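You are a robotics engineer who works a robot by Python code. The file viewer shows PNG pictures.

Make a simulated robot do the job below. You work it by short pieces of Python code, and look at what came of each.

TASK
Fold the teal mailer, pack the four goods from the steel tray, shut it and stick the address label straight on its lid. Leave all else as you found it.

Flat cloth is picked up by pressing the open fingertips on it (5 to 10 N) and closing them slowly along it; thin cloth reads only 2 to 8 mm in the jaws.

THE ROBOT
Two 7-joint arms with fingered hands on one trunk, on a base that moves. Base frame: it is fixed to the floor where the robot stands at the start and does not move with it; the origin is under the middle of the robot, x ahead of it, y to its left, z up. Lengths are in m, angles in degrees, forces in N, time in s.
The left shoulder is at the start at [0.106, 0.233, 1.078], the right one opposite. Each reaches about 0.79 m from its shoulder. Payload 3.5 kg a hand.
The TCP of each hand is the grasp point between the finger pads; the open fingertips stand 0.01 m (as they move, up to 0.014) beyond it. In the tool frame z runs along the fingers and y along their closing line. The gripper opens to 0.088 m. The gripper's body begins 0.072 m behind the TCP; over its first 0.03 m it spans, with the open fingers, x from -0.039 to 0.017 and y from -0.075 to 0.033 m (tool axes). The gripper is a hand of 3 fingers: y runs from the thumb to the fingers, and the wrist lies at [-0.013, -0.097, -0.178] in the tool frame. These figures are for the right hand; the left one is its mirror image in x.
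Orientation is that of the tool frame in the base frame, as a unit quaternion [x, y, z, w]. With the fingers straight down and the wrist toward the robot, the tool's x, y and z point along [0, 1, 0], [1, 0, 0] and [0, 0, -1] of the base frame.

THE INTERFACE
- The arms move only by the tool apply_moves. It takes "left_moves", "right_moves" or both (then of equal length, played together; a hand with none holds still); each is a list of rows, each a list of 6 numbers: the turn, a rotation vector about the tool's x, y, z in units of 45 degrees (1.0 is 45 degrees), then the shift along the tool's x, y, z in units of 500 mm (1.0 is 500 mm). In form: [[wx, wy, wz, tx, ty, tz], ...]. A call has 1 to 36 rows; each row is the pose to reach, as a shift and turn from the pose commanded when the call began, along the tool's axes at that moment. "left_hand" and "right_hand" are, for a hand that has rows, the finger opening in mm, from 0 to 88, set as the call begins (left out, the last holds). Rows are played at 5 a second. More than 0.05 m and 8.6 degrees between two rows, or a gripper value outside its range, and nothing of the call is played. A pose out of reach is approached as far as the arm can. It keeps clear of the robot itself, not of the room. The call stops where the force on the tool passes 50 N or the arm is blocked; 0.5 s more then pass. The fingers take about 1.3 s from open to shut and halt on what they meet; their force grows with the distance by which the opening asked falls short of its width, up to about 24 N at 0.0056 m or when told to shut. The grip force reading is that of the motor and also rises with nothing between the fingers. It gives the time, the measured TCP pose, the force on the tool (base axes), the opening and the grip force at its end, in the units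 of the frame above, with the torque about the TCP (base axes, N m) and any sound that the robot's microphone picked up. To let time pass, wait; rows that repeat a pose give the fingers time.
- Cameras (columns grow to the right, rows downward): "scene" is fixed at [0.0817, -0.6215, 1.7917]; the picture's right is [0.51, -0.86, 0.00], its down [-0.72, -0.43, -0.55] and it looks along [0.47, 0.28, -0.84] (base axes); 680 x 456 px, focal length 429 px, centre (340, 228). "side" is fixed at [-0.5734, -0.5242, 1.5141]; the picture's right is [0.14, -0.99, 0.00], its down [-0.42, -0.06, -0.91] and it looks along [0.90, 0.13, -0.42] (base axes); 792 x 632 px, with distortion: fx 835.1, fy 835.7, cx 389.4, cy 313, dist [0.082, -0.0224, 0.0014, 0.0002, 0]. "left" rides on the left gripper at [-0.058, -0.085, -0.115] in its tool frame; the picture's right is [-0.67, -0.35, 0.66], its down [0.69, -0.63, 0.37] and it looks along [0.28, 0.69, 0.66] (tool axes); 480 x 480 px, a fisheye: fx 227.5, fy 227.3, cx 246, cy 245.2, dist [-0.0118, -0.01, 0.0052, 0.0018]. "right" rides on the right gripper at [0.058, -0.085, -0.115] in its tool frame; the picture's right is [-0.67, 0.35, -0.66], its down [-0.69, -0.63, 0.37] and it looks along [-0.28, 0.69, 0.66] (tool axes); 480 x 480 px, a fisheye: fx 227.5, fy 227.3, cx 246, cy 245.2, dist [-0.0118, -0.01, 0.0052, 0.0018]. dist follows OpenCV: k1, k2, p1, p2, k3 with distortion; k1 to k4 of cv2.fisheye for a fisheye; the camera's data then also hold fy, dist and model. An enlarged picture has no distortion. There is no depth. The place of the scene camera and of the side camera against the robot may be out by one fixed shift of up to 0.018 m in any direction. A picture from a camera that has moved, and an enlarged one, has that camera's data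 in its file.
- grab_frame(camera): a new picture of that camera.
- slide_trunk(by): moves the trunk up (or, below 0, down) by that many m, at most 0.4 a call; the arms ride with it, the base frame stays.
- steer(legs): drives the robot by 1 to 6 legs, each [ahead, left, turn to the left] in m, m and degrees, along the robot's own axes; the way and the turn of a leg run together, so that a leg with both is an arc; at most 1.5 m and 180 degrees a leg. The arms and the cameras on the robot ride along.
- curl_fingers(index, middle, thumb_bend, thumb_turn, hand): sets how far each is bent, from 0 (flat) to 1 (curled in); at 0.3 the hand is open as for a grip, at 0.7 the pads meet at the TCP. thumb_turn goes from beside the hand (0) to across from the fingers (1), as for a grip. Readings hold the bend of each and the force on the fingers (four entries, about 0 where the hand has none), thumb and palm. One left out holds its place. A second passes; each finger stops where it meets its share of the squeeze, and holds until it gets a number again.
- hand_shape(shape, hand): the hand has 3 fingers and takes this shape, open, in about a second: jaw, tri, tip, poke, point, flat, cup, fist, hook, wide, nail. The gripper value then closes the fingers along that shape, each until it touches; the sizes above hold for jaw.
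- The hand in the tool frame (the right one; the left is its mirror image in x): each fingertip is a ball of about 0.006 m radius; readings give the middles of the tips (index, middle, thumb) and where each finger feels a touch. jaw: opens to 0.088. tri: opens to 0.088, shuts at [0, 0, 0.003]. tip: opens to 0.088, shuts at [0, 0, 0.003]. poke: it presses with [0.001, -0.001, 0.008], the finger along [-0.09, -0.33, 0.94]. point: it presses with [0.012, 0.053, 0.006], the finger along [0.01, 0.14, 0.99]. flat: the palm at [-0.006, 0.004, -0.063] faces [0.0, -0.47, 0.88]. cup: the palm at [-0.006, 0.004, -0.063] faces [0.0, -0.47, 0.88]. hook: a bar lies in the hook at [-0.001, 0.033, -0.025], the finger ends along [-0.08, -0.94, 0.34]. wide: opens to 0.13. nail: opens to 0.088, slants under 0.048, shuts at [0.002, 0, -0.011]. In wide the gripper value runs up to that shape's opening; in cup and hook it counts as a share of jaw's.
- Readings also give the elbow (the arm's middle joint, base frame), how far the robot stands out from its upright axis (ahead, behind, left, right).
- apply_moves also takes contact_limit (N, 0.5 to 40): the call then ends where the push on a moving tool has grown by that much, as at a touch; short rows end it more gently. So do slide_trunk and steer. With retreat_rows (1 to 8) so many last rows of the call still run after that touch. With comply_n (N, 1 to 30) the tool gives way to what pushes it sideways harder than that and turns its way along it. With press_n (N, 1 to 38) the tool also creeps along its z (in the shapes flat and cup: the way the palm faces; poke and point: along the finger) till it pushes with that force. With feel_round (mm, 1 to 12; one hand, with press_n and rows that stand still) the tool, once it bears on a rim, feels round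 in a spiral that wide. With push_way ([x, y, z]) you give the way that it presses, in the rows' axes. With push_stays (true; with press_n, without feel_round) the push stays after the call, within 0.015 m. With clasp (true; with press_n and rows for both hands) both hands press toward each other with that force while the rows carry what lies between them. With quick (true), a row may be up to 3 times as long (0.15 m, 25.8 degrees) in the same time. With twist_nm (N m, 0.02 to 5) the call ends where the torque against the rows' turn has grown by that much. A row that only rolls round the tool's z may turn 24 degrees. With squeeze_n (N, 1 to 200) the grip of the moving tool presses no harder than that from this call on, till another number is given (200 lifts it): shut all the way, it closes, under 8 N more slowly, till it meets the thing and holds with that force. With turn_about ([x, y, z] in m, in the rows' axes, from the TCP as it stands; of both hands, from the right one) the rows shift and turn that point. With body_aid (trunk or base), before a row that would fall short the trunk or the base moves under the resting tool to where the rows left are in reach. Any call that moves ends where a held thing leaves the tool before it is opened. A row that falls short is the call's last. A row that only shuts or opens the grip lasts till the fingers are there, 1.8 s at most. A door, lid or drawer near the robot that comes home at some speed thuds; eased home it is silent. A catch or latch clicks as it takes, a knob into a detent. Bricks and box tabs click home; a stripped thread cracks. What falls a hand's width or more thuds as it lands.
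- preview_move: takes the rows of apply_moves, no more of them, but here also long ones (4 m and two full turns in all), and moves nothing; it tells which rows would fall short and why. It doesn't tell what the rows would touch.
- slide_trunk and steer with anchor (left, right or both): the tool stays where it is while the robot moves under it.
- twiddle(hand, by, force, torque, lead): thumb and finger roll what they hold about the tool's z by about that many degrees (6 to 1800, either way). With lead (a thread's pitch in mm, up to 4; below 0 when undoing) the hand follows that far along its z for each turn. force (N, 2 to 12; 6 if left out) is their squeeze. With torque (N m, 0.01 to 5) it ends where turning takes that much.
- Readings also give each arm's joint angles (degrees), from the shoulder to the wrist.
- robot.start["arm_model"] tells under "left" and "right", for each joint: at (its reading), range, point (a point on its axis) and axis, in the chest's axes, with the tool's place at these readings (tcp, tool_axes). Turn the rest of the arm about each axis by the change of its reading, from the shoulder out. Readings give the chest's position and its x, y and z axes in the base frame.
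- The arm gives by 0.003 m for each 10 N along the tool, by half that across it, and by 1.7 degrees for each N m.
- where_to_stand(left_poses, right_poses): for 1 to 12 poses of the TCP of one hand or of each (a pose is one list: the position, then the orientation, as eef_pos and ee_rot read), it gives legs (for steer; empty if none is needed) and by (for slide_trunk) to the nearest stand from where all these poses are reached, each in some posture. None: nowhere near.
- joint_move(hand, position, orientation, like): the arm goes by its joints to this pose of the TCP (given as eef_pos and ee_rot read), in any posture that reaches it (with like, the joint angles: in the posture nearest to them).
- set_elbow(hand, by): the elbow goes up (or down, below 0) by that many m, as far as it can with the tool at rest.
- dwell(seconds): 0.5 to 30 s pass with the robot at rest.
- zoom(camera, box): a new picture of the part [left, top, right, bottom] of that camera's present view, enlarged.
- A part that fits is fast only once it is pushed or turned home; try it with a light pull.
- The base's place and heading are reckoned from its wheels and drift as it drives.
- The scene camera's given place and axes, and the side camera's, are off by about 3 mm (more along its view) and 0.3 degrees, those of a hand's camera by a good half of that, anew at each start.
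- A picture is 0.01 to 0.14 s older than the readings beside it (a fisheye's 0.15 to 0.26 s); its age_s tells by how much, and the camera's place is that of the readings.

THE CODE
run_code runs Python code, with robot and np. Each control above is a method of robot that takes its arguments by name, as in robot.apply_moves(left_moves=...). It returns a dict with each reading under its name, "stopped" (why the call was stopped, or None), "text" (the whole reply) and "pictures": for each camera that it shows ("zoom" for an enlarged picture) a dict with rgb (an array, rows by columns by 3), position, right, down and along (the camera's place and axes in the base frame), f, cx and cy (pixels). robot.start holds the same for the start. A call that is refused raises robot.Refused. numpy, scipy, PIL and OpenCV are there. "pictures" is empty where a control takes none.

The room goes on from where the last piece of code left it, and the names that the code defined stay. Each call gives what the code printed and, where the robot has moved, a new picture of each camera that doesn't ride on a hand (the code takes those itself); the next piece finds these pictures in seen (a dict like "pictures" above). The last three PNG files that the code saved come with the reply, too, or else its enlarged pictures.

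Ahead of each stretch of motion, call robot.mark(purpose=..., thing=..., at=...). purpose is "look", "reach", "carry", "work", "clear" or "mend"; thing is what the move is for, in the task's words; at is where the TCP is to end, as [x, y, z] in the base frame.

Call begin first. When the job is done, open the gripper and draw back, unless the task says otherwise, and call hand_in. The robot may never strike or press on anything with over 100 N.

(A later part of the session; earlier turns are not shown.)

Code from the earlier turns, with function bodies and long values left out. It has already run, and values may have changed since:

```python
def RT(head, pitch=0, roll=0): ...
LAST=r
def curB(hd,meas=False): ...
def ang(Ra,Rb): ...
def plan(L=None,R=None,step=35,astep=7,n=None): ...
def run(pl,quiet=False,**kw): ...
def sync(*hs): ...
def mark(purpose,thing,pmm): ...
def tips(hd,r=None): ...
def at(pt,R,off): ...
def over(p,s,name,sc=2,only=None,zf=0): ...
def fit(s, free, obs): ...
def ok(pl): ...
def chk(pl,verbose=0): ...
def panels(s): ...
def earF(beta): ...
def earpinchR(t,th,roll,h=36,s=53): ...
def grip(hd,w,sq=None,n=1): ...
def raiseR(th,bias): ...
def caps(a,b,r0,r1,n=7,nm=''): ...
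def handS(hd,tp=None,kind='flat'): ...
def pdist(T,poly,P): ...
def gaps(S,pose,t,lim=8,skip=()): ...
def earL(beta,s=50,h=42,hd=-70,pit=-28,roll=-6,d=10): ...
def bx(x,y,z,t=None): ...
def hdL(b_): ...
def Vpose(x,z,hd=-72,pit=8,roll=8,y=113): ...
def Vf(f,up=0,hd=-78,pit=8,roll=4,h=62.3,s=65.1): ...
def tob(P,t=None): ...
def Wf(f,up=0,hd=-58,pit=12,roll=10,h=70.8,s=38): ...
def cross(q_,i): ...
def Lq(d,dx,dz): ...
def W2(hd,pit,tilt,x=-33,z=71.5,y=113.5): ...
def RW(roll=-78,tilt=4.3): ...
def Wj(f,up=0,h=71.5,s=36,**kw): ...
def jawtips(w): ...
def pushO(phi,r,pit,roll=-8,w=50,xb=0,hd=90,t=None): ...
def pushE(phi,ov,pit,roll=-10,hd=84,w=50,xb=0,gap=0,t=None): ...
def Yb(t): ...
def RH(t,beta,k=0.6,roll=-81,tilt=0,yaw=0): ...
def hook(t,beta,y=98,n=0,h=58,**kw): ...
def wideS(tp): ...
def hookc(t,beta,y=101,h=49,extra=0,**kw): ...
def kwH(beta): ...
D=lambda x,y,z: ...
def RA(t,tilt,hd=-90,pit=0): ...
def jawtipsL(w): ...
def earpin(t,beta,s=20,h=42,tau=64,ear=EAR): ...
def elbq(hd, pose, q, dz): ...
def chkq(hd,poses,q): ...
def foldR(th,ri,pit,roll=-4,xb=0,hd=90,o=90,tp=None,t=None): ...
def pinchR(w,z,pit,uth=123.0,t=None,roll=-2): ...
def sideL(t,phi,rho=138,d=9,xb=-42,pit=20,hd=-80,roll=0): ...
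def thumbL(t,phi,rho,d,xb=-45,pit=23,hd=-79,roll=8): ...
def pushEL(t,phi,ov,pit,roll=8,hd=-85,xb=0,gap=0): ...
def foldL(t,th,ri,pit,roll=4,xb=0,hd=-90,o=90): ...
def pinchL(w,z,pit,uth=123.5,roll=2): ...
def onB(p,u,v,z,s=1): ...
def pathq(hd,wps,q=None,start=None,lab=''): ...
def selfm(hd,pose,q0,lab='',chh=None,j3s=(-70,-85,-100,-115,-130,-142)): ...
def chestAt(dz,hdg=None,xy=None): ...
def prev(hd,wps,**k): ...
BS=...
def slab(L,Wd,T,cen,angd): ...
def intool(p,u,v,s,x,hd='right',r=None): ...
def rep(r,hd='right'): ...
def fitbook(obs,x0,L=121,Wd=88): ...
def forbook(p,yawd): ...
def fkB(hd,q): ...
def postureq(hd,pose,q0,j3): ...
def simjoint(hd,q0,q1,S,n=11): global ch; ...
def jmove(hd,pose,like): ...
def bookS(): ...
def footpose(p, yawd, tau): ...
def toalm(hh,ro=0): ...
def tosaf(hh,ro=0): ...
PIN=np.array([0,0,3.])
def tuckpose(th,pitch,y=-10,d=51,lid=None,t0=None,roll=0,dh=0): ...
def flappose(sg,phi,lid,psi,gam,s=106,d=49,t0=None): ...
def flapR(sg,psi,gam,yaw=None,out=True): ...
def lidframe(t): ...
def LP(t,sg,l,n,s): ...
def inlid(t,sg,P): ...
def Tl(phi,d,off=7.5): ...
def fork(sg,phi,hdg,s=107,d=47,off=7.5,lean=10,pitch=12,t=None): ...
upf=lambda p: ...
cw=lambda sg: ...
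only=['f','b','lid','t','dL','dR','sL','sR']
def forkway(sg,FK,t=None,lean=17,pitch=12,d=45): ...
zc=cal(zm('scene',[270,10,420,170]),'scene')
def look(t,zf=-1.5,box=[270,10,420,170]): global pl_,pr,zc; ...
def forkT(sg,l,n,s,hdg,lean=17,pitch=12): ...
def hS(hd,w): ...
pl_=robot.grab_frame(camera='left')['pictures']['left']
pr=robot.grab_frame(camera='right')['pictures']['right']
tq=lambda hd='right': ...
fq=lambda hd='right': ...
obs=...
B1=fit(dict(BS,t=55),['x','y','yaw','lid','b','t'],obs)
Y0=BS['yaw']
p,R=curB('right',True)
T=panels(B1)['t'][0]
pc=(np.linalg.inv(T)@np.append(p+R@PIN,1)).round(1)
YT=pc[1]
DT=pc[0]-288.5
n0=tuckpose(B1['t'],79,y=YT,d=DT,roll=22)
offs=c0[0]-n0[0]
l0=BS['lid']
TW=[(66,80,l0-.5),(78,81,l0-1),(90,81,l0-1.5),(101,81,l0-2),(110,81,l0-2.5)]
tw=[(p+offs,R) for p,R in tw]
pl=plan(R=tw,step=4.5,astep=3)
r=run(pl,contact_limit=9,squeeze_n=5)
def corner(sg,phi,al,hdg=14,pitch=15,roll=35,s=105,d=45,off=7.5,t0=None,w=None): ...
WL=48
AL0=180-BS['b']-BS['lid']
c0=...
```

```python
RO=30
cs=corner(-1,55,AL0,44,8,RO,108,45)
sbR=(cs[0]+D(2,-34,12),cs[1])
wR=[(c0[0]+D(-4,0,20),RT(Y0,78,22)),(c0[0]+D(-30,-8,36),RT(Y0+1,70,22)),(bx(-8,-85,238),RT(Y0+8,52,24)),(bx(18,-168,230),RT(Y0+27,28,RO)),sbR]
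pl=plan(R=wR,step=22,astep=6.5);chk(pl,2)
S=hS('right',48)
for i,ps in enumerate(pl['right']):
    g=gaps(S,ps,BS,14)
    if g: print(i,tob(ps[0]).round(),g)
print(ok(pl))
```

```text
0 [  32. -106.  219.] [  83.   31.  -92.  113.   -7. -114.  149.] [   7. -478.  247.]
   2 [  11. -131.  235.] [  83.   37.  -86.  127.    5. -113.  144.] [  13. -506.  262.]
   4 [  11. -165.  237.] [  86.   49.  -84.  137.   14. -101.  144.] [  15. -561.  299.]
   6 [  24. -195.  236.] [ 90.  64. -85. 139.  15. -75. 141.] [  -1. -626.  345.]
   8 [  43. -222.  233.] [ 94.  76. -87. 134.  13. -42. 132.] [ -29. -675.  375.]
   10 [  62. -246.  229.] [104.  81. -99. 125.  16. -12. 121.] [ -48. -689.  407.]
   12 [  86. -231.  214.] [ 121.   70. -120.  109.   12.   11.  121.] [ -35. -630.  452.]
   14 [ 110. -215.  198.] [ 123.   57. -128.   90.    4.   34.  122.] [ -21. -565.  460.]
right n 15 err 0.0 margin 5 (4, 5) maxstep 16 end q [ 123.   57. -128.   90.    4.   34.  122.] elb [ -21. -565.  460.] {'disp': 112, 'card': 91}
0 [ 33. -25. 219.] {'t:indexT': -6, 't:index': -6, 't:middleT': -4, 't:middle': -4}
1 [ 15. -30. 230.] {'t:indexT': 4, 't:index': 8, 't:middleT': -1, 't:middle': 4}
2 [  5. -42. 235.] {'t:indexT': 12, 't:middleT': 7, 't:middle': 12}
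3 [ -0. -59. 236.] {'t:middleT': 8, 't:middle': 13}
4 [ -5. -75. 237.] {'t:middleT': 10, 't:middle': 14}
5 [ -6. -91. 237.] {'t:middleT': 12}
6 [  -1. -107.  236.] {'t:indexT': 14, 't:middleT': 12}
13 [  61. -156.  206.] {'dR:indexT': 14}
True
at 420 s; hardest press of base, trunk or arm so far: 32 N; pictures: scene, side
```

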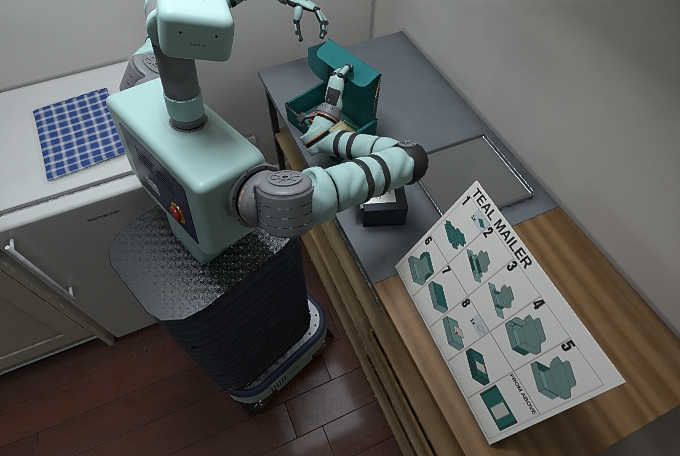

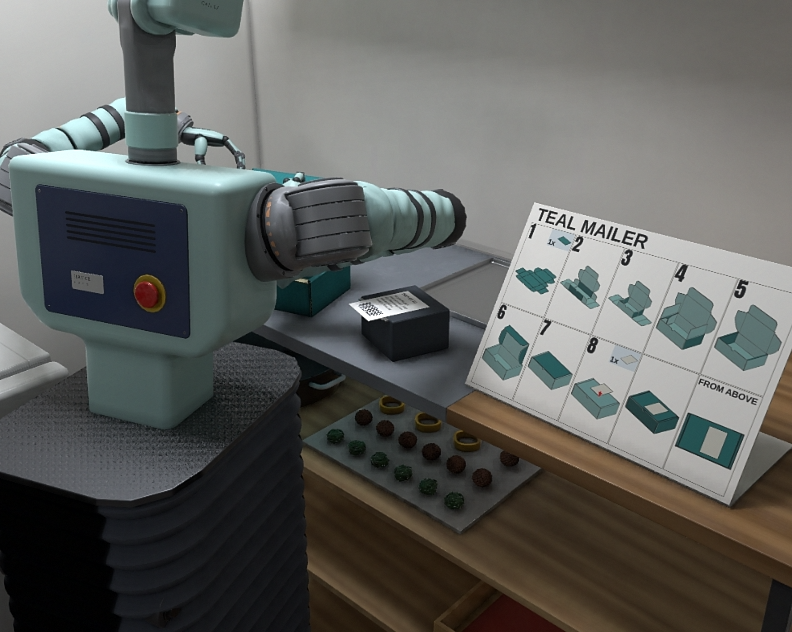

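```python
mark('reach','lid and dust flaps of the mailer',sbR[0])
pl['right']=[(c0[0]+D(-2,0,8),c0[1])]+pl['right']
r=run(pl,right_hand=WL,squeeze_n=15)
look(BS)
```

```text
t 424.3 stopped: None
  right B mm [ 110.1 -215.   199.6] F [0.  1.  0.7] w 46.6 g 0.0 elb [ -28. -556.  474.] q [ 126.   55. -133.   91.   13.   35.  115.]
   right joints allow a turn about the tool's z of: [30.0, -90.0] | hardest press of base, trunk or arm so far: 32 N | stops so far: 1
at 424 s; hardest press of base, trunk or arm so far: 32 N; pictures: scene, side, a.png, b.png, c.png
```

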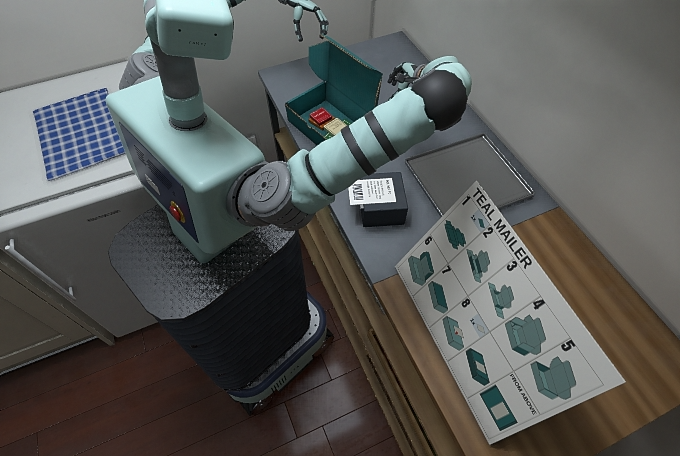

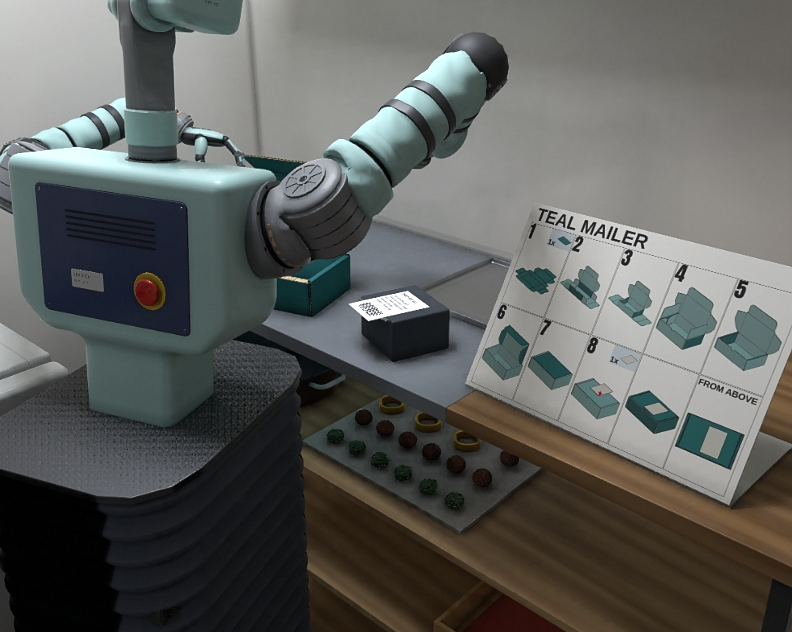

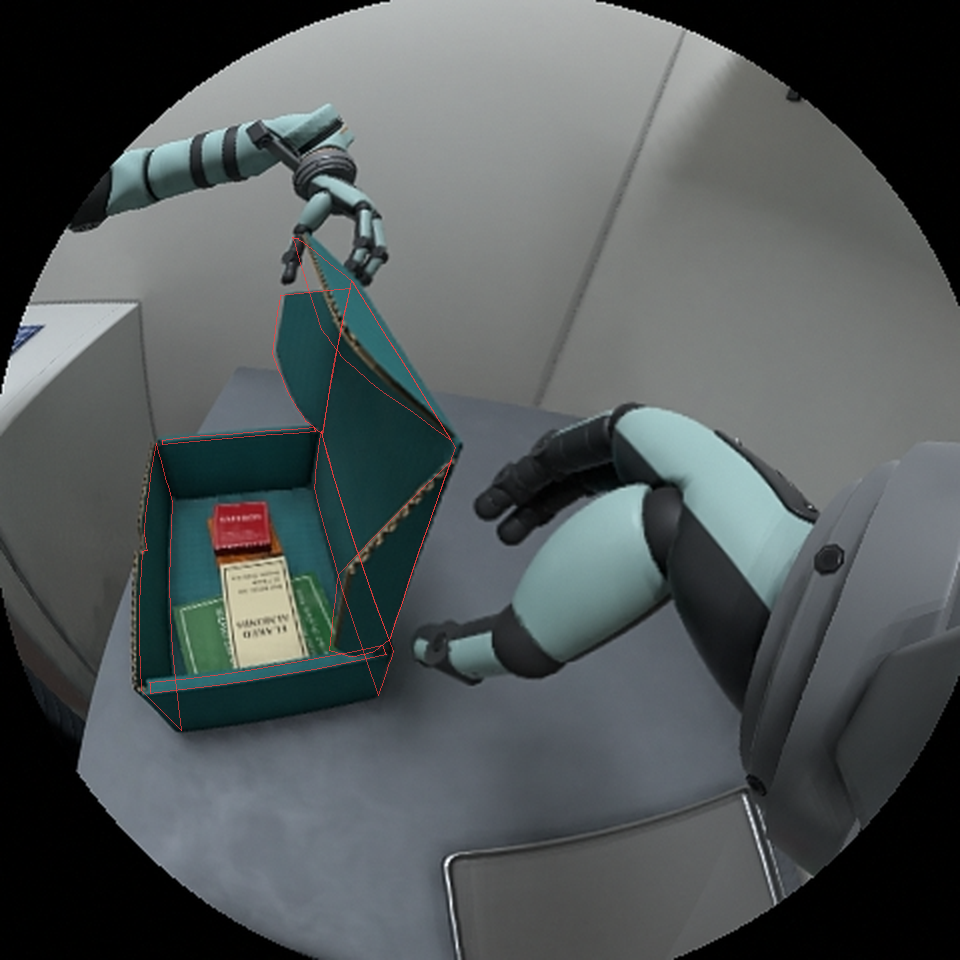

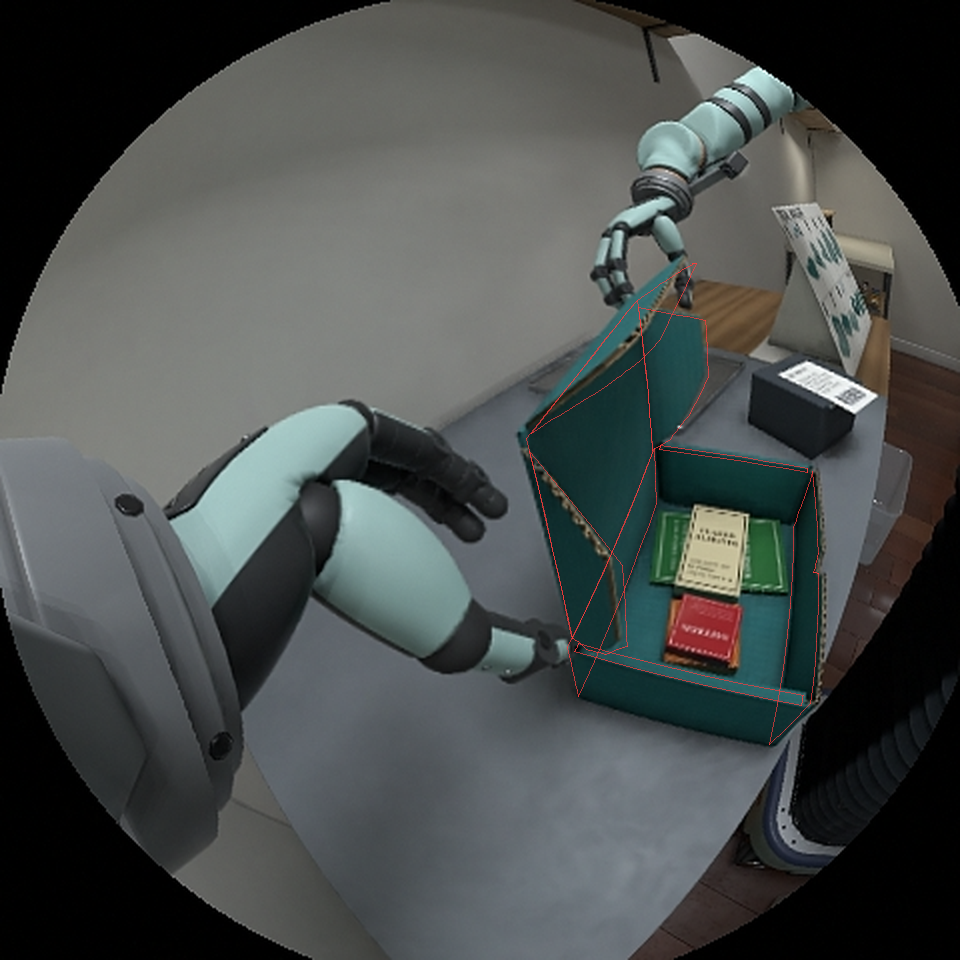

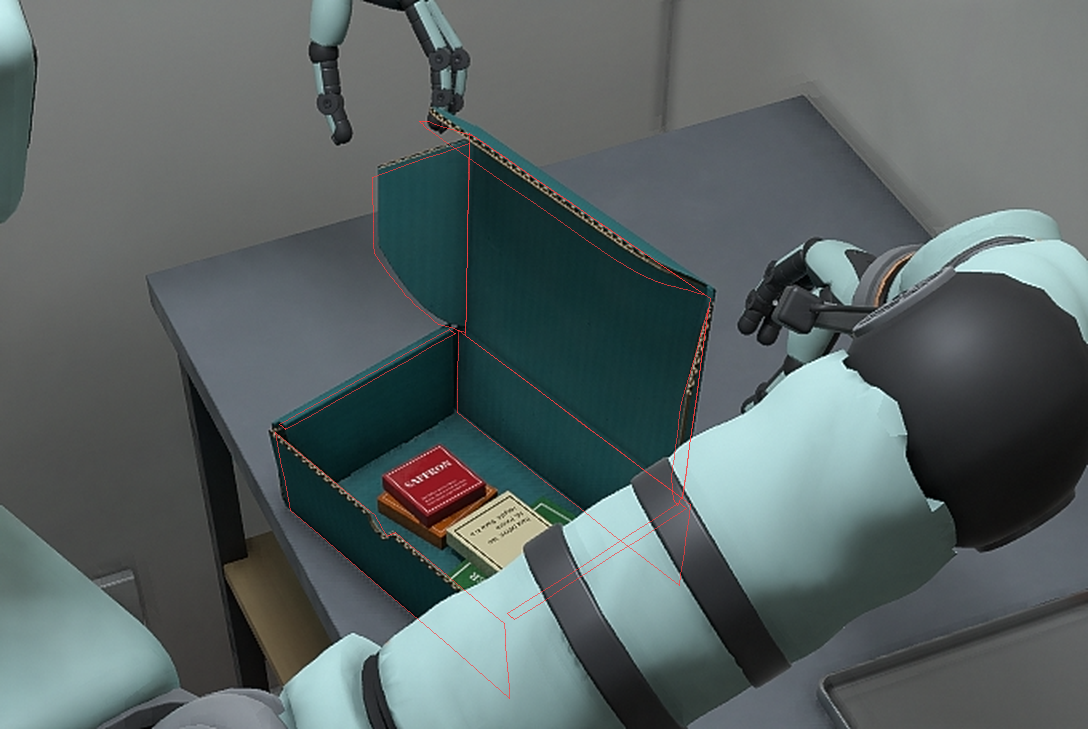

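```python
obs=[(pr,2,'dL',261,166,-1.5,286,294),(pr,2,'dR',261,-166,-1.5,349,570),(pr,2,'dR',207,-166,-1.5,337,645),(pr,2,'lid',288.5,-105.5,-1.5,459,445),(pr,2,'f',-144.5,113,-1.5,156,443),(pr,2,'f',-144.5,-113,-1.5,138,690),(pr,2,'base',-74.5,-117,-3,181,732),(pr,2,'t',352,-81,-1.5,338,322),
(pl_,2,'dL',261,166,-1.5,609,556),(pl_,2,'dL',207,166,-1.5,617,641),(pl_,2,'dR',261,-166,-1.5,705,319),(pl_,2,'lid',288.5,105.5,-1.5,522,436),(pl_,2,'f',-144.5,113,-1.5,817,700),(pl_,2,'f',-144.5,-113,-1.5,816,470),(pl_,2,'t',352,81,-1.5,645,322),(pl_,2,'base',-74.5,117,-3,773,746),(pl_,2,'base',75,117,-3,577,695)]
B1=fit(dict(BS),['x','y','yaw','lid','b','t','dL','dR','f'],obs)
BS.update(B1);Y0=BS['yaw'];AL0=180-BS['b']-BS['lid'];print(AL0)
CW=[(50,AL0,42,8,108,46,10),(62,AL0,35,9,108,46,7.5),(75,AL0,28,10,108,46,7.5),(88,AL0,22,11,108,46,7.5),(101,AL0,19,12,108,46,7.5)]
mk=lambda sg,CW,t0=None:[corner(sg,phi,al,hdg,pitch,RO,s,d,off,t0=t0) for phi,al,hdg,pitch,s,d,off in CW]
cr,cl=mk(-1,CW),mk(1,CW)
for (phi,al,*_),ps in zip(CW,cr):
    t=dict(BS,dR=phi,dL=phi,lid=180-al-BS['b'])
    print(phi,round(al),tob(ps[0]).round(),'idx',inlid(t,-1,ps[0]+ps[1]@jawtips(WL)[0]),{k:v for k,v in gaps(hS('right',WL),ps,t,8).items()})
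pl=plan(L=cl[:1],R=cr[:1],step=12);chk(pl)
for hd in pl:
    for i,ps in enumerate(pl[hd]): print(hd,i,gaps(hS(hd,WL),ps,BS,6))
```

```text
{'x': -7.2, 'y': -93.6, 'yaw': 16.9, 'lid': 1.4, 'b': 84.7, 't': 53.8, 'dL': 53.5, 'dR': 58.1, 'f': 85.8} res [0.8 2.1 3.3 2.8 1.7 1.6 4.2 1.3 2.2 1.4 1.6 0.7 2.6 1.6 2.8 3.3 3.3]
93.89999999999999
50 94 [  82. -124.  186.] idx [ -5.8 -11.  120.7] {'lid:indexT': 3, 'lid:index': 6, 'dR:indexT': 6, 'dR:thumbT': 2, 'dR:thumb': 5}
62 94 [  75. -118.  187.] idx [ -9.4  -7.4 122. ] {'lid:indexT': 0, 'lid:index': 3, 'dR:indexT': 5, 'dR:index': 7, 'dR:thumbT': 0, 'dR:thumb': 3}
75 94 [  72. -112.  188.] idx [-12.6  -6.  123.3] {'lid:indexT': -2, 'lid:index': 1, 'lid:middleT': 6, 'dR:indexT': 7, 'dR:index': 7, 'dR:middleT': 8, 'dR:thumbT': 0, 'dR:thumb': 3}
88 94 [  69. -105.  189.] idx [-17.2  -5.5 124.5] {'lid:indexT': -2, 'lid:index': 0, 'lid:middleT': 5, 'lid:middle': 7, 't:index': 7, 'dR:middleT': 7, 'dR:thumbT': 0, 'dR:thumb': 3}
101 94 [ 69. -96. 189.] idx [-24.9  -5.7 125.6] {'lid:indexT': -2, 'lid:index': 0, 'lid:middleT': 4, 'lid:middle': 7, 't:index': 6, 'dR:thumbT': 0, 'dR:thumb': 4}
left n 4 err 0.0 margin 17 (5, 0) maxstep 3 end q [ 65.  59. -38.  76. 140. -82.   8.] elb [-309.  183.  260.] {}
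right n 4 err 0.0 margin 15 (3, 0) maxstep 1 end q [ 124.   51. -131.   89.   17.   29.  117.] elb [ -18. -536.  466.] {}
left 0 {}
left 1 {}
left 2 {'lid:indexT': 2, 'lid:index': 4, 'dL:indexT': 2, 'dL:index': 4}
left 3 {'lid:indexT': 3, 'dL:thumbT': 5}
right 0 {}
right 1 {'lid:indexT': 3, 'lid:index': 5, 'dR:indexT': 3, 'dR:index': 5}
right 2 {'lid:indexT': 2, 'lid:index': 5, 'dR:indexT': 3, 'dR:index': 5}
right 3 {'lid:indexT': 3}
at 424 s; hardest press of base, trunk or arm so far: 32 N; pictures: none, as the robot has not moved
```

```python
wl=[(cl[0][0]+D(7,14,5),cl[0][1])]+cl;wr=[(cr[0][0]+D(7,-14,5),cr[0][1])]+cr
pl=plan(L=wl,R=wr,step=9,astep=5);chk(pl);assert ok(pl)
mark('work','dust flaps of the mailer',cr[-1][0])
r=run(pl,contact_limit=6);rep(r);rep(r,'left')
look(dict(BS,dL=101,dR=101,lid=BS['lid']+1))
```

```text
left n 11 err 0.0 margin 17 (5, 0) maxstep 8 end q [ 58.  69. -39. 103. 107. -51.  38.] elb [-362.  205.  267.] {}
right n 11 err 0.0 margin 15 (3, 0) maxstep 8 end q [ 121.   56. -119.  109.   32.  -17.  134.] elb [ -18. -559.  461.] {}
  ! left off by 5.4 mm 0.3 deg
t 428.0 stopped: None
  left B mm [ 26.1  19.4 191.9] F [ 0.1  1.8 -0.3] w 47.6 g 0.0 elb [-367.  208.  270.] q [ 58.  71. -39. 104. 107. -51.  38.]
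  right B mm [  85.7 -164.2  188.4] F [ 1.6 -0.9  0.2] w 47.1 g 0.0 elb [ -18. -563.  460.] q [ 121.   56. -118.  110.   34.  -18.  132.]
   left joints allow a turn about the tool's z of: [90.0, -130.0] | right joints allow a turn about the tool's z of: [120.0, -360.0] | hardest press of base, trunk or arm so far: 32 N | stops so far: 1
t 428.0 None tips [[5.0, 29.8, 2.9], [-8.9, 30.1, 3.5], [-1.2, -31.1, 1.9]] touch [None, None, [2.6, -29.8, 5.1]] [0.0, 0.0, 0.1, 0.0, 1.4, 0.0] F [ 1.6 -0.9  0.2]
t 428.0 None tips [[-5.1, 30.7, 3.2], [9.2, 30.1, 2.5], [2.0, -30.9, 1.5]] touch [None, None, [-2.5, -28.6, 4.8]] [0.1, 0.0, 0.1, 0.1, 1.7, 0.1] F [ 0.1  1.8 -0.3]
at 428 s; hardest press of base, trunk or arm so far: 32 N; pictures: scene, side, a.png, b.png, c.png
```

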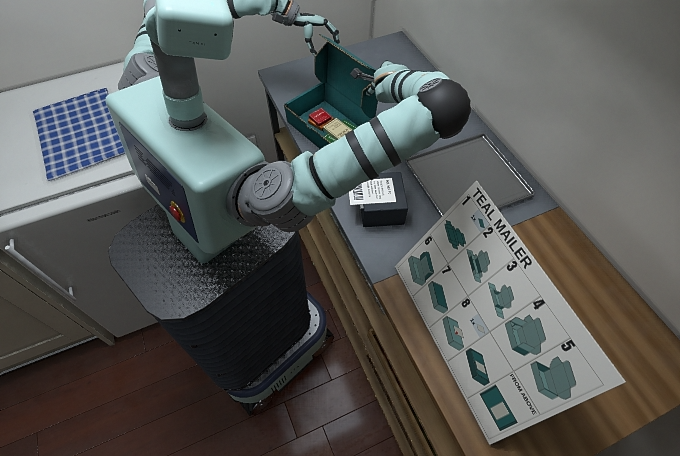

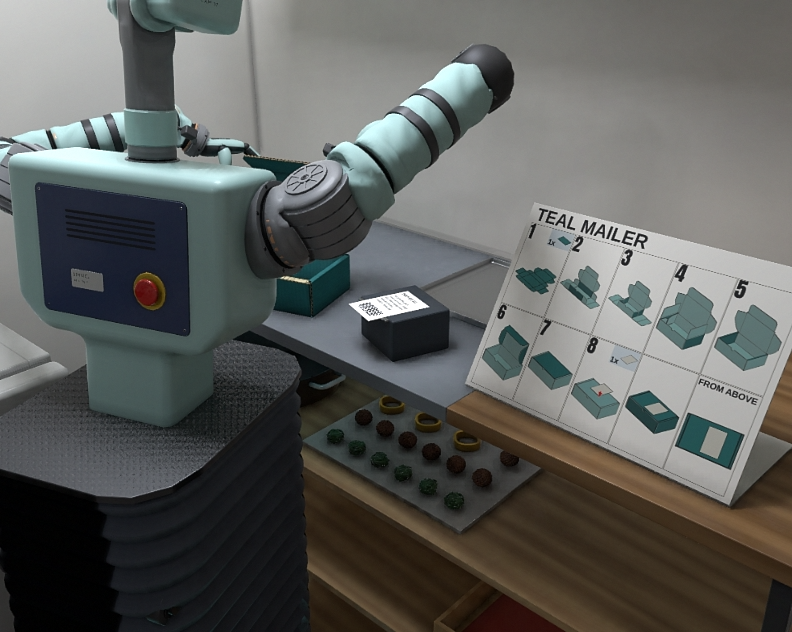

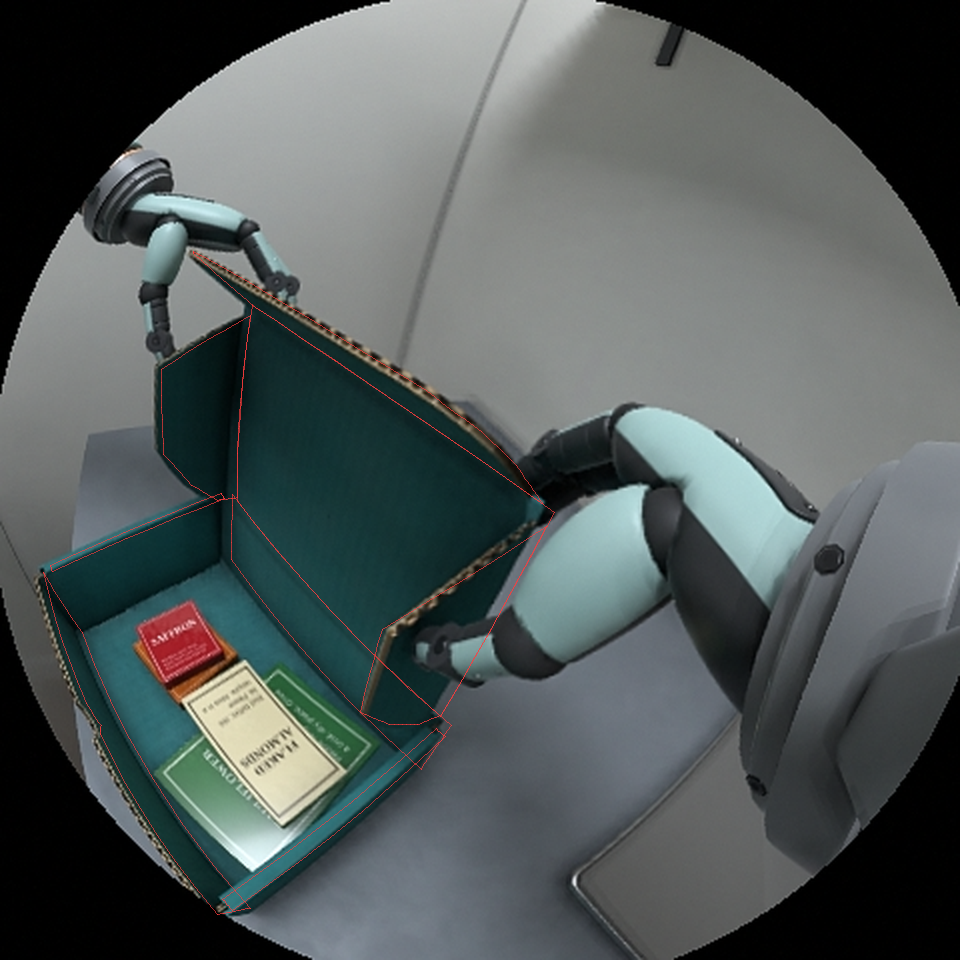

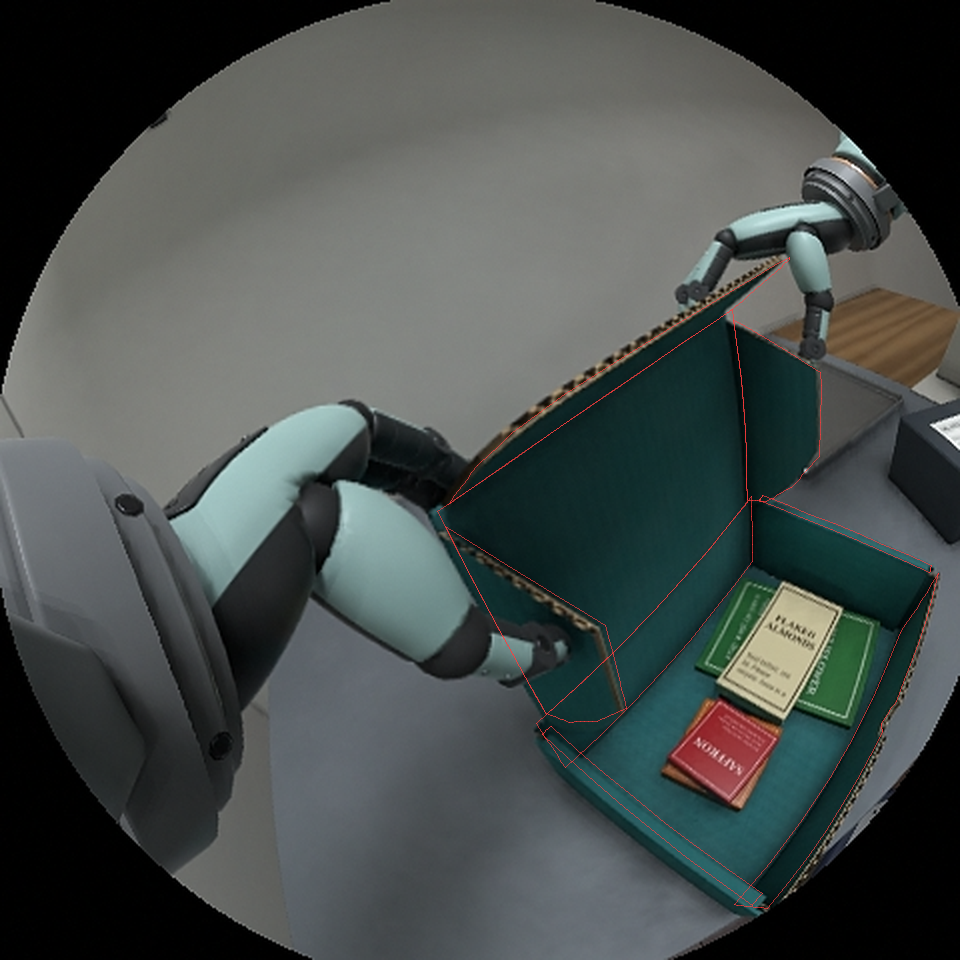

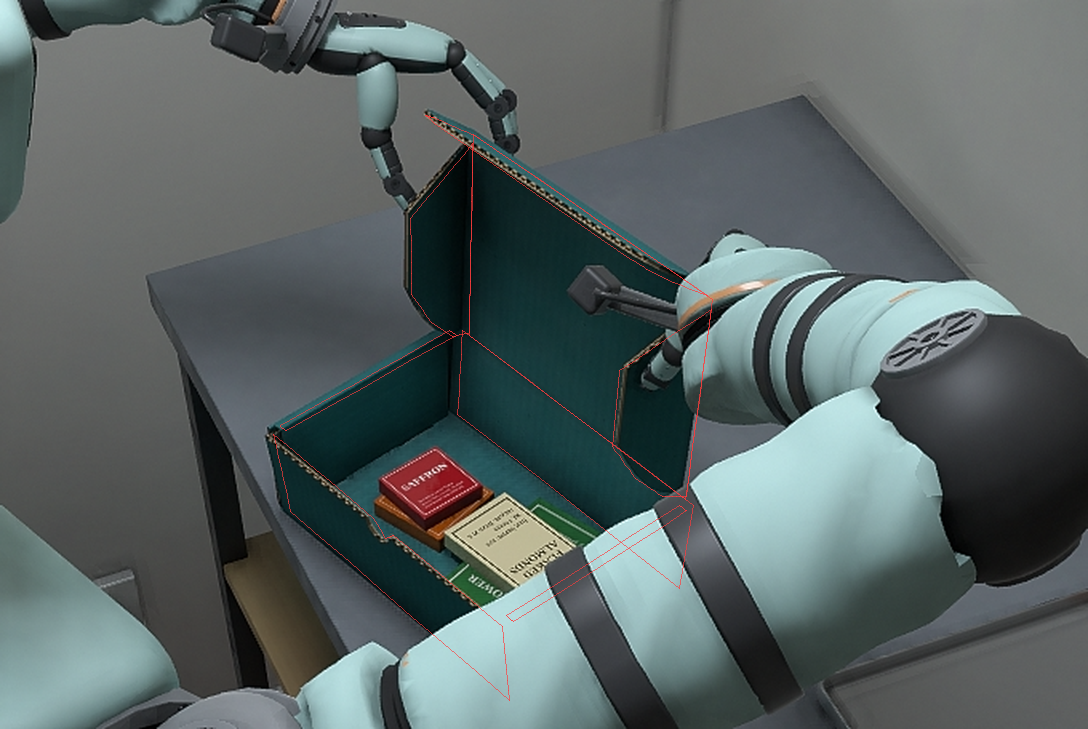

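```python
obs=[(pr,2,'dL',261,166,-1.5,158,366),(pr,2,'dL',207,166,-1.5,156,450),(pr,2,'dR',261,-166,-1.5,391,632),(pr,2,'dR',207,-166,-1.5,366,711),(pr,2,'lid',288.5,-105.5,-1.5,543,508),(pr,2,'f',-144.5,113,-1.5,40,576),(pr,2,'f',-144.5,-113,-1.5,217,911),(pr,2,'b',142.5,-113,-1.5,444,722),
(pl_,2,'dL',261,166,-1.5,595,631),(pl_,2,'dL',207,166,-1.5,622,707),(pl_,2,'dR',261,-166,-1.5,820,370),(pl_,2,'dR',207,-166,-1.5,819,455),(pl_,2,'lid',288.5,105.5,-1.5,436,514),(pl_,2,'f',-144.5,-113,-1.5,937,573),(pl_,2,'b',142.5,113,-1.5,538,724)]
B1=fit(dict(BS,dL=100,dR=100),['x','y','yaw','lid','b','dL','dR'],obs)
for hd,sg in(('right',-1),('left',1)): print(hd,[inlid(B1,sg,x) for x in tips(hd)],(curB(hd,True)[0]-curB(hd)[0]).round(1))
print(180-B1['b']-B1['lid'])
```

```text
{'x': -8.4, 'y': -92.6, 'yaw': 17.5, 'lid': 1.1, 'b': 85.1, 'dL': 99.4, 'dR': 98.0} res [0.6 2.6 0.9 1.4 3.  1.8 0.9 2.2 1.3 3.3 0.2 0.8 1.2 0.8 2.9]
right [array([-23.8,  -5.7, 125.5]), array([-13.2, -11.8, 118.7]), array([  0.9,  47.2, 107.1])] [-1.   1.3 -1. ]
left [array([-24.9,  -4.4, 129. ]), array([-13.2,  -9.9, 122.8]), array([  1.9,  48.3, 110.4])] [-4.7  1.   2.5]
93.80000000000001
at 428 s; hardest press of base, trunk or arm so far: 32 N; pictures: none, as the robot has not moved
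```

```python
BS.update(B1);Y0=BS['yaw'];sync('left')
BS['b']=87;BS['lid']=-0.8
CW=[(102,87,19,13,105,46,7.5),(102,80,19,15,103,46,7.5),(102,72,19,17,102,46,7.5),(102,64,19,19,102,45,7.5)]
cr,cl=mk(-1,CW),mk(1,CW)
for (phi,al,*_),ps in zip(CW,cr):
    t=dict(BS,dR=phi,dL=phi,lid=180-al-BS['b'])
    print(phi,round(al),tob(ps[0]).round(),'idx',inlid(t,-1,ps[0]+ps[1]@jawtips(WL)[0]),{k:v for k,v in gaps(hS('right',WL),ps,t,6).items()})
pl=plan(L=cl,R=cr,step=7,astep=5);chk(pl);assert ok(pl)
mark('work','lid of the mailer',cr[-1][0])
r=run(pl,contact_limit=5);rep(r);rep(r,'left')
look(dict(BS,dL=102,dR=102,lid=180-64-87))
```

```text
102 87 [ 53. -95. 182.] idx [-25.6  -7.2 117.2] {'lid:indexT': 0, 'lid:index': 2, 'lid:middleT': 5, 'dR:thumbT': 0, 'dR:thumb': 4}
102 80 [ 41. -95. 174.] idx [-25.4  -8.2 110.6] {'lid:indexT': 1, 'lid:index': 4, 'lid:middleT': 6, 'dR:thumbT': 0, 'dR:thumb': 4}
102 72 [ 29. -96. 164.] idx [-25.2  -8.7 104. ] {'lid:indexT': 1, 'lid:index': 5, 'lid:middleT': 5, 'dR:thumbT': 0, 'dR:thumb': 4}
102 64 [ 18. -96. 154.] idx [-24.8  -9.7  98.4] {'lid:indexT': 2, 'lid:middleT': 5, 'dR:thumbT': 0, 'dR:thumb': 3}
left n 9 err 0.0 margin 26 (4, 8) maxstep 2 end q [ 43.  76. -36. 118.  91. -34.  40.] elb [-423.  215.  255.] {}
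right n 9 err 0.0 margin 21 (4, 8) maxstep 3 end q [ 104.   61. -105.  123.   19.  -37.  142.] elb [  -0. -596.  395.] {}
t 431.2 stopped: None
  left B mm [-18.5   4.  154. ] F [0.7 1.8 3.2] w 32.1 g 2.1 elb [-423.  211.  258.] q [ 43.  76. -36. 118.  90. -34.  40.]
  right B mm [  38.6 -178.8  152.9] F [-0.7 -0.9 -0.3] w 47.8 g 0.1 elb [   1. -600.  394.] q [ 103.   61. -104.  124.   20.  -38.  140.]
   left joints allow a turn about the tool's z of: [0.0, 0.0] | right joints allow a turn about the tool's z of: [60.0, -330.0] | hardest press of base, trunk or arm so far: 32 N | stops so far: 1
t 431.2 None tips [[5.7, 28.5, 3.4], [-8.9, 30.1, 3.5], [0.2, -31.8, 2.8]] touch [[5.2, 23.8, 4.4], None, [4.0, -28.7, 6.3]] [0.4, 0.1, 0.1, 0.0, 1.1, 0.0] F [-0.7 -0.9 -0.3]
t 431.2 None tips [[-5.0, 24.2, 3.0], [9.3, 20.8, 2.7], [0.5, -18.9, 1.5]] touch [[-6.2, 20.9, 4.3], [6.6, 16.2, 3.9], [-2.5, -15.4, 4.7]] [2.2, 0.4, 0.1, 0.1, 1.9, 0.0] F [0.7 1.8 3.2]
at 432 s; hardest press of base, trunk or arm so far: 32 N; pictures: scene, side, a.png, b.png, c.png
```

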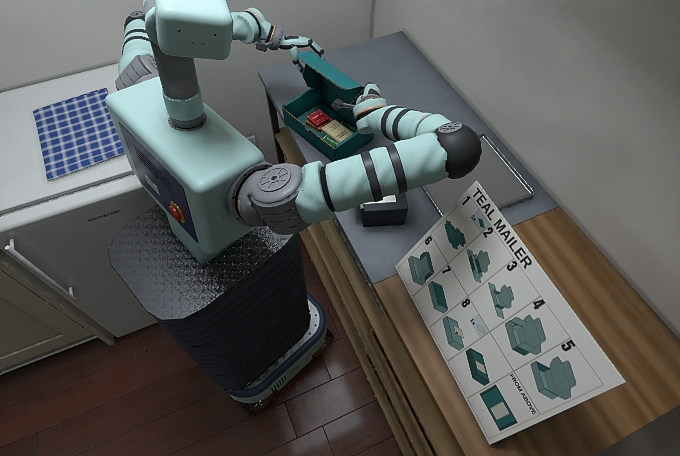

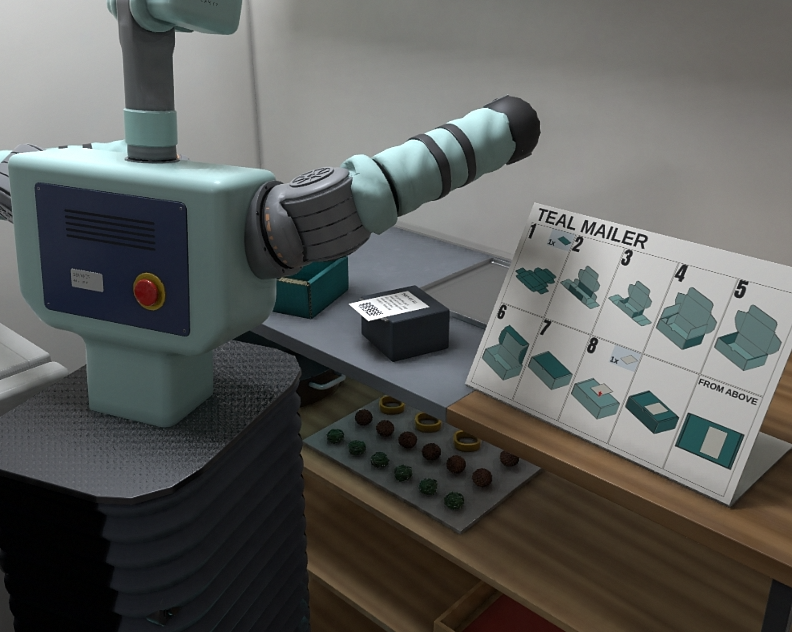

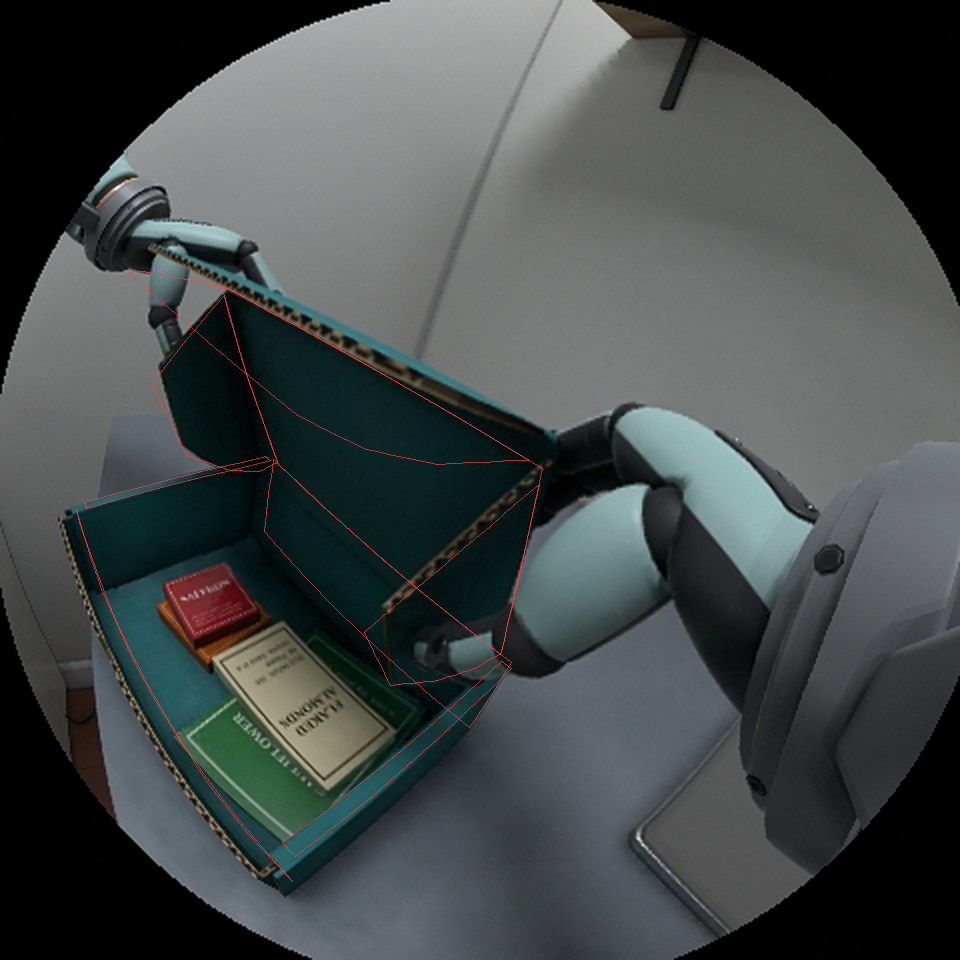

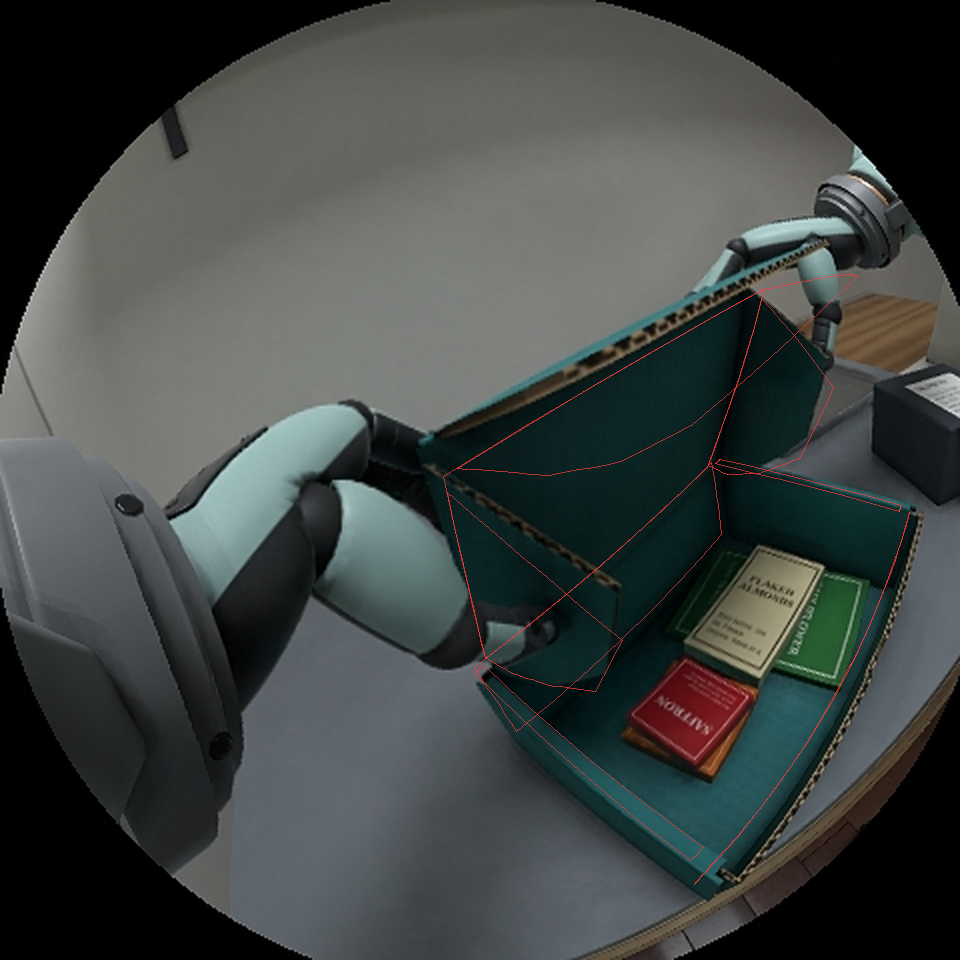

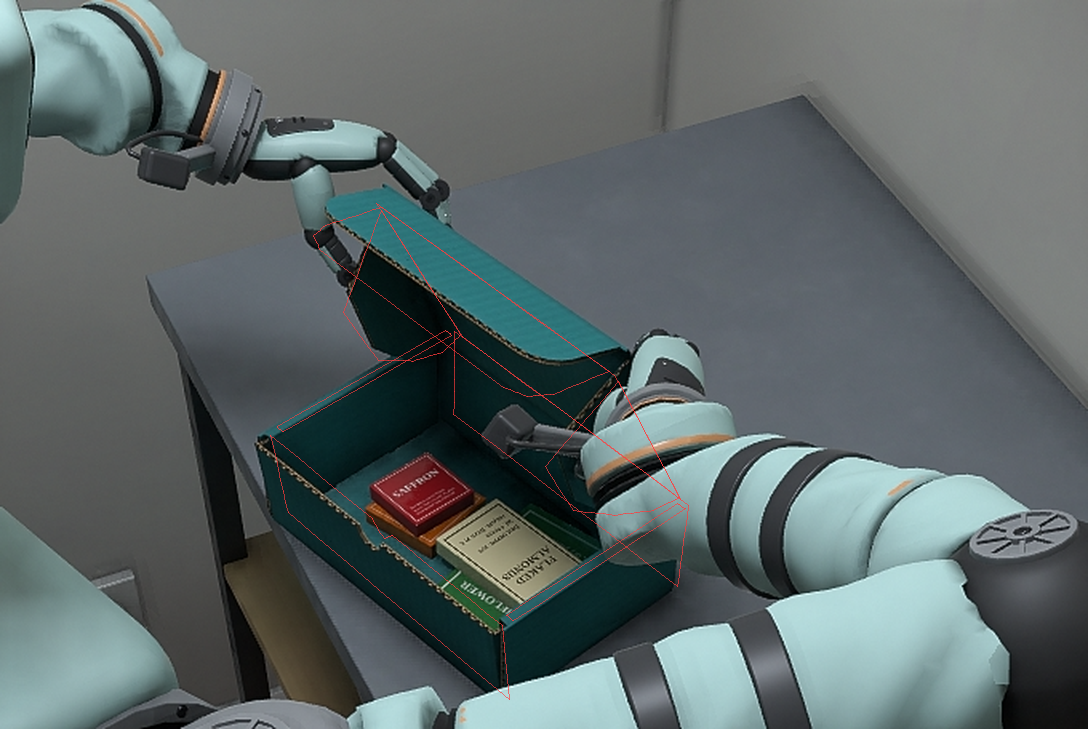

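```python
obs=[(pr,2,'dL',261,166,-1.5,161,364),(pr,2,'dL',207,166,-1.5,182,447),(pr,2,'dR',261,-166,-1.5,385,609),(pr,2,'lid',288.5,-105.5,-1.5,553,436),(pr,2,'f',-144.5,113,-1.5,62,519),(pr,2,'f',-144.5,-113,-1.5,263,878),
(pl_,2,'dL',261,166,-1.5,618,586),(pl_,2,'dL',207,166,-1.5,609,668),(pl_,2,'dR',261,-166,-1.5,826,364),(pl_,2,'dR',207,-166,-1.5,807,448),(pl_,2,'lid',288.5,105.5,-1.5,422,441),(pl_,2,'f',-144.5,-113,-1.5,922,515),(pl_,2,'f',-144.5,113,-1.5,733,882),(pl_,2,'b',142.5,113,-1.5,481,680),
(zc,1.6,'f',-144.5,113,-1.5,259,443),(zc,1.6,'f',-144.5,-113,-1.5,498,632),(zc,1.6,'lid',288.5,105.5,-1.5,386,188),(zc,1.6,'t',352,-81,-1.5,520,354)]
B1=fit(dict(BS,dL=105,dR=100,lid=18),['x','y','yaw','lid','b','dL','dR','t'],obs)
over(pr,B1,'a.png',2,only=only,zf=-1.5);over(pl_,B1,'b.png',2,only=only,zf=-1.5)
print(180-B1['b']-B1['lid'])
r=robot.grab_frame(camera='left');print(r['text'])
for hd,sg in(('right',-1),('left',1)): print(hd,[inlid(B1,sg,x) for x in tips(hd)],(curB(hd,True)[0]-curB(hd)[0]).round(1))
print([l for l in LAST['text'].split('\n') if l.startswith('left')])
```

```text
{'x': -17.2, 'y': -95.2, 'yaw': 18.3, 'lid': 21.9, 'b': 86.8, 'dL': 108.2, 'dR': 99.9, 't': 52.6} res [0.2 1.9 1.8 3.6 2.6 1.  1.9 0.8 1.6 3.  2.9 1.1 0.8 1.2 0.4 2.5 1.2 0.4]
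71.30000000000001
taken
right [array([-23.3,  -3.4,  96.2]), array([-12.6,  -8.6,  87.5]), array([-0.9, 52.7, 92.3])] [ 0.6 -0.3 -0.9]
left [array([-24.2,  -2.6,  96.2]), array([-12. ,  -3.4,  87.9]), array([-5.3, 36.4, 93. ])] [ 1.2 -0.4  0.2]
['left_eef_pos: [0.9379, -0.0214, 1.0045]', 'left_ee_rot: [0.869, 0.391, -0.155, 0.259]', 'left_force: [1.6, 1.1, 3.2]', 'left_ft_torque: [-0.05, -0.01, -0.02]', 'left_gripper_width: 0.0321', 'left_grip_force: 2.1', 'left_shape: jaw', 'left_bend: [0.54, 0.57, 0.56, 1.0]', 'left_finger forces: [2.2, 0.4, 0.1, 0.1, 1.9, 0.0]', 'left_fingertips: [[-0.005, 0.0242, 0.003], [0.0093, 0.0208, 0.0027], [0.0005, -0.0189, 0.0015]]', 'left_touch: [[-0.0062, 0.0209, 0.0043], [0.0066, 0.0162, 0.0039], [-0.0025, -0.0154, 0.0047]]', 'left_joint angles: [42.6, 76.3, -35.5, 118.0, 90.5, -33.8, 39.9]', 'left_elbow: [0.7243, 0.3798, 1.1087]', "left joints allow a turn about the tool's z of: [0.0, 0.0]"]
at 432 s; hardest press of base, trunk or arm so far: 32 N; pictures: a.png, b.png
```

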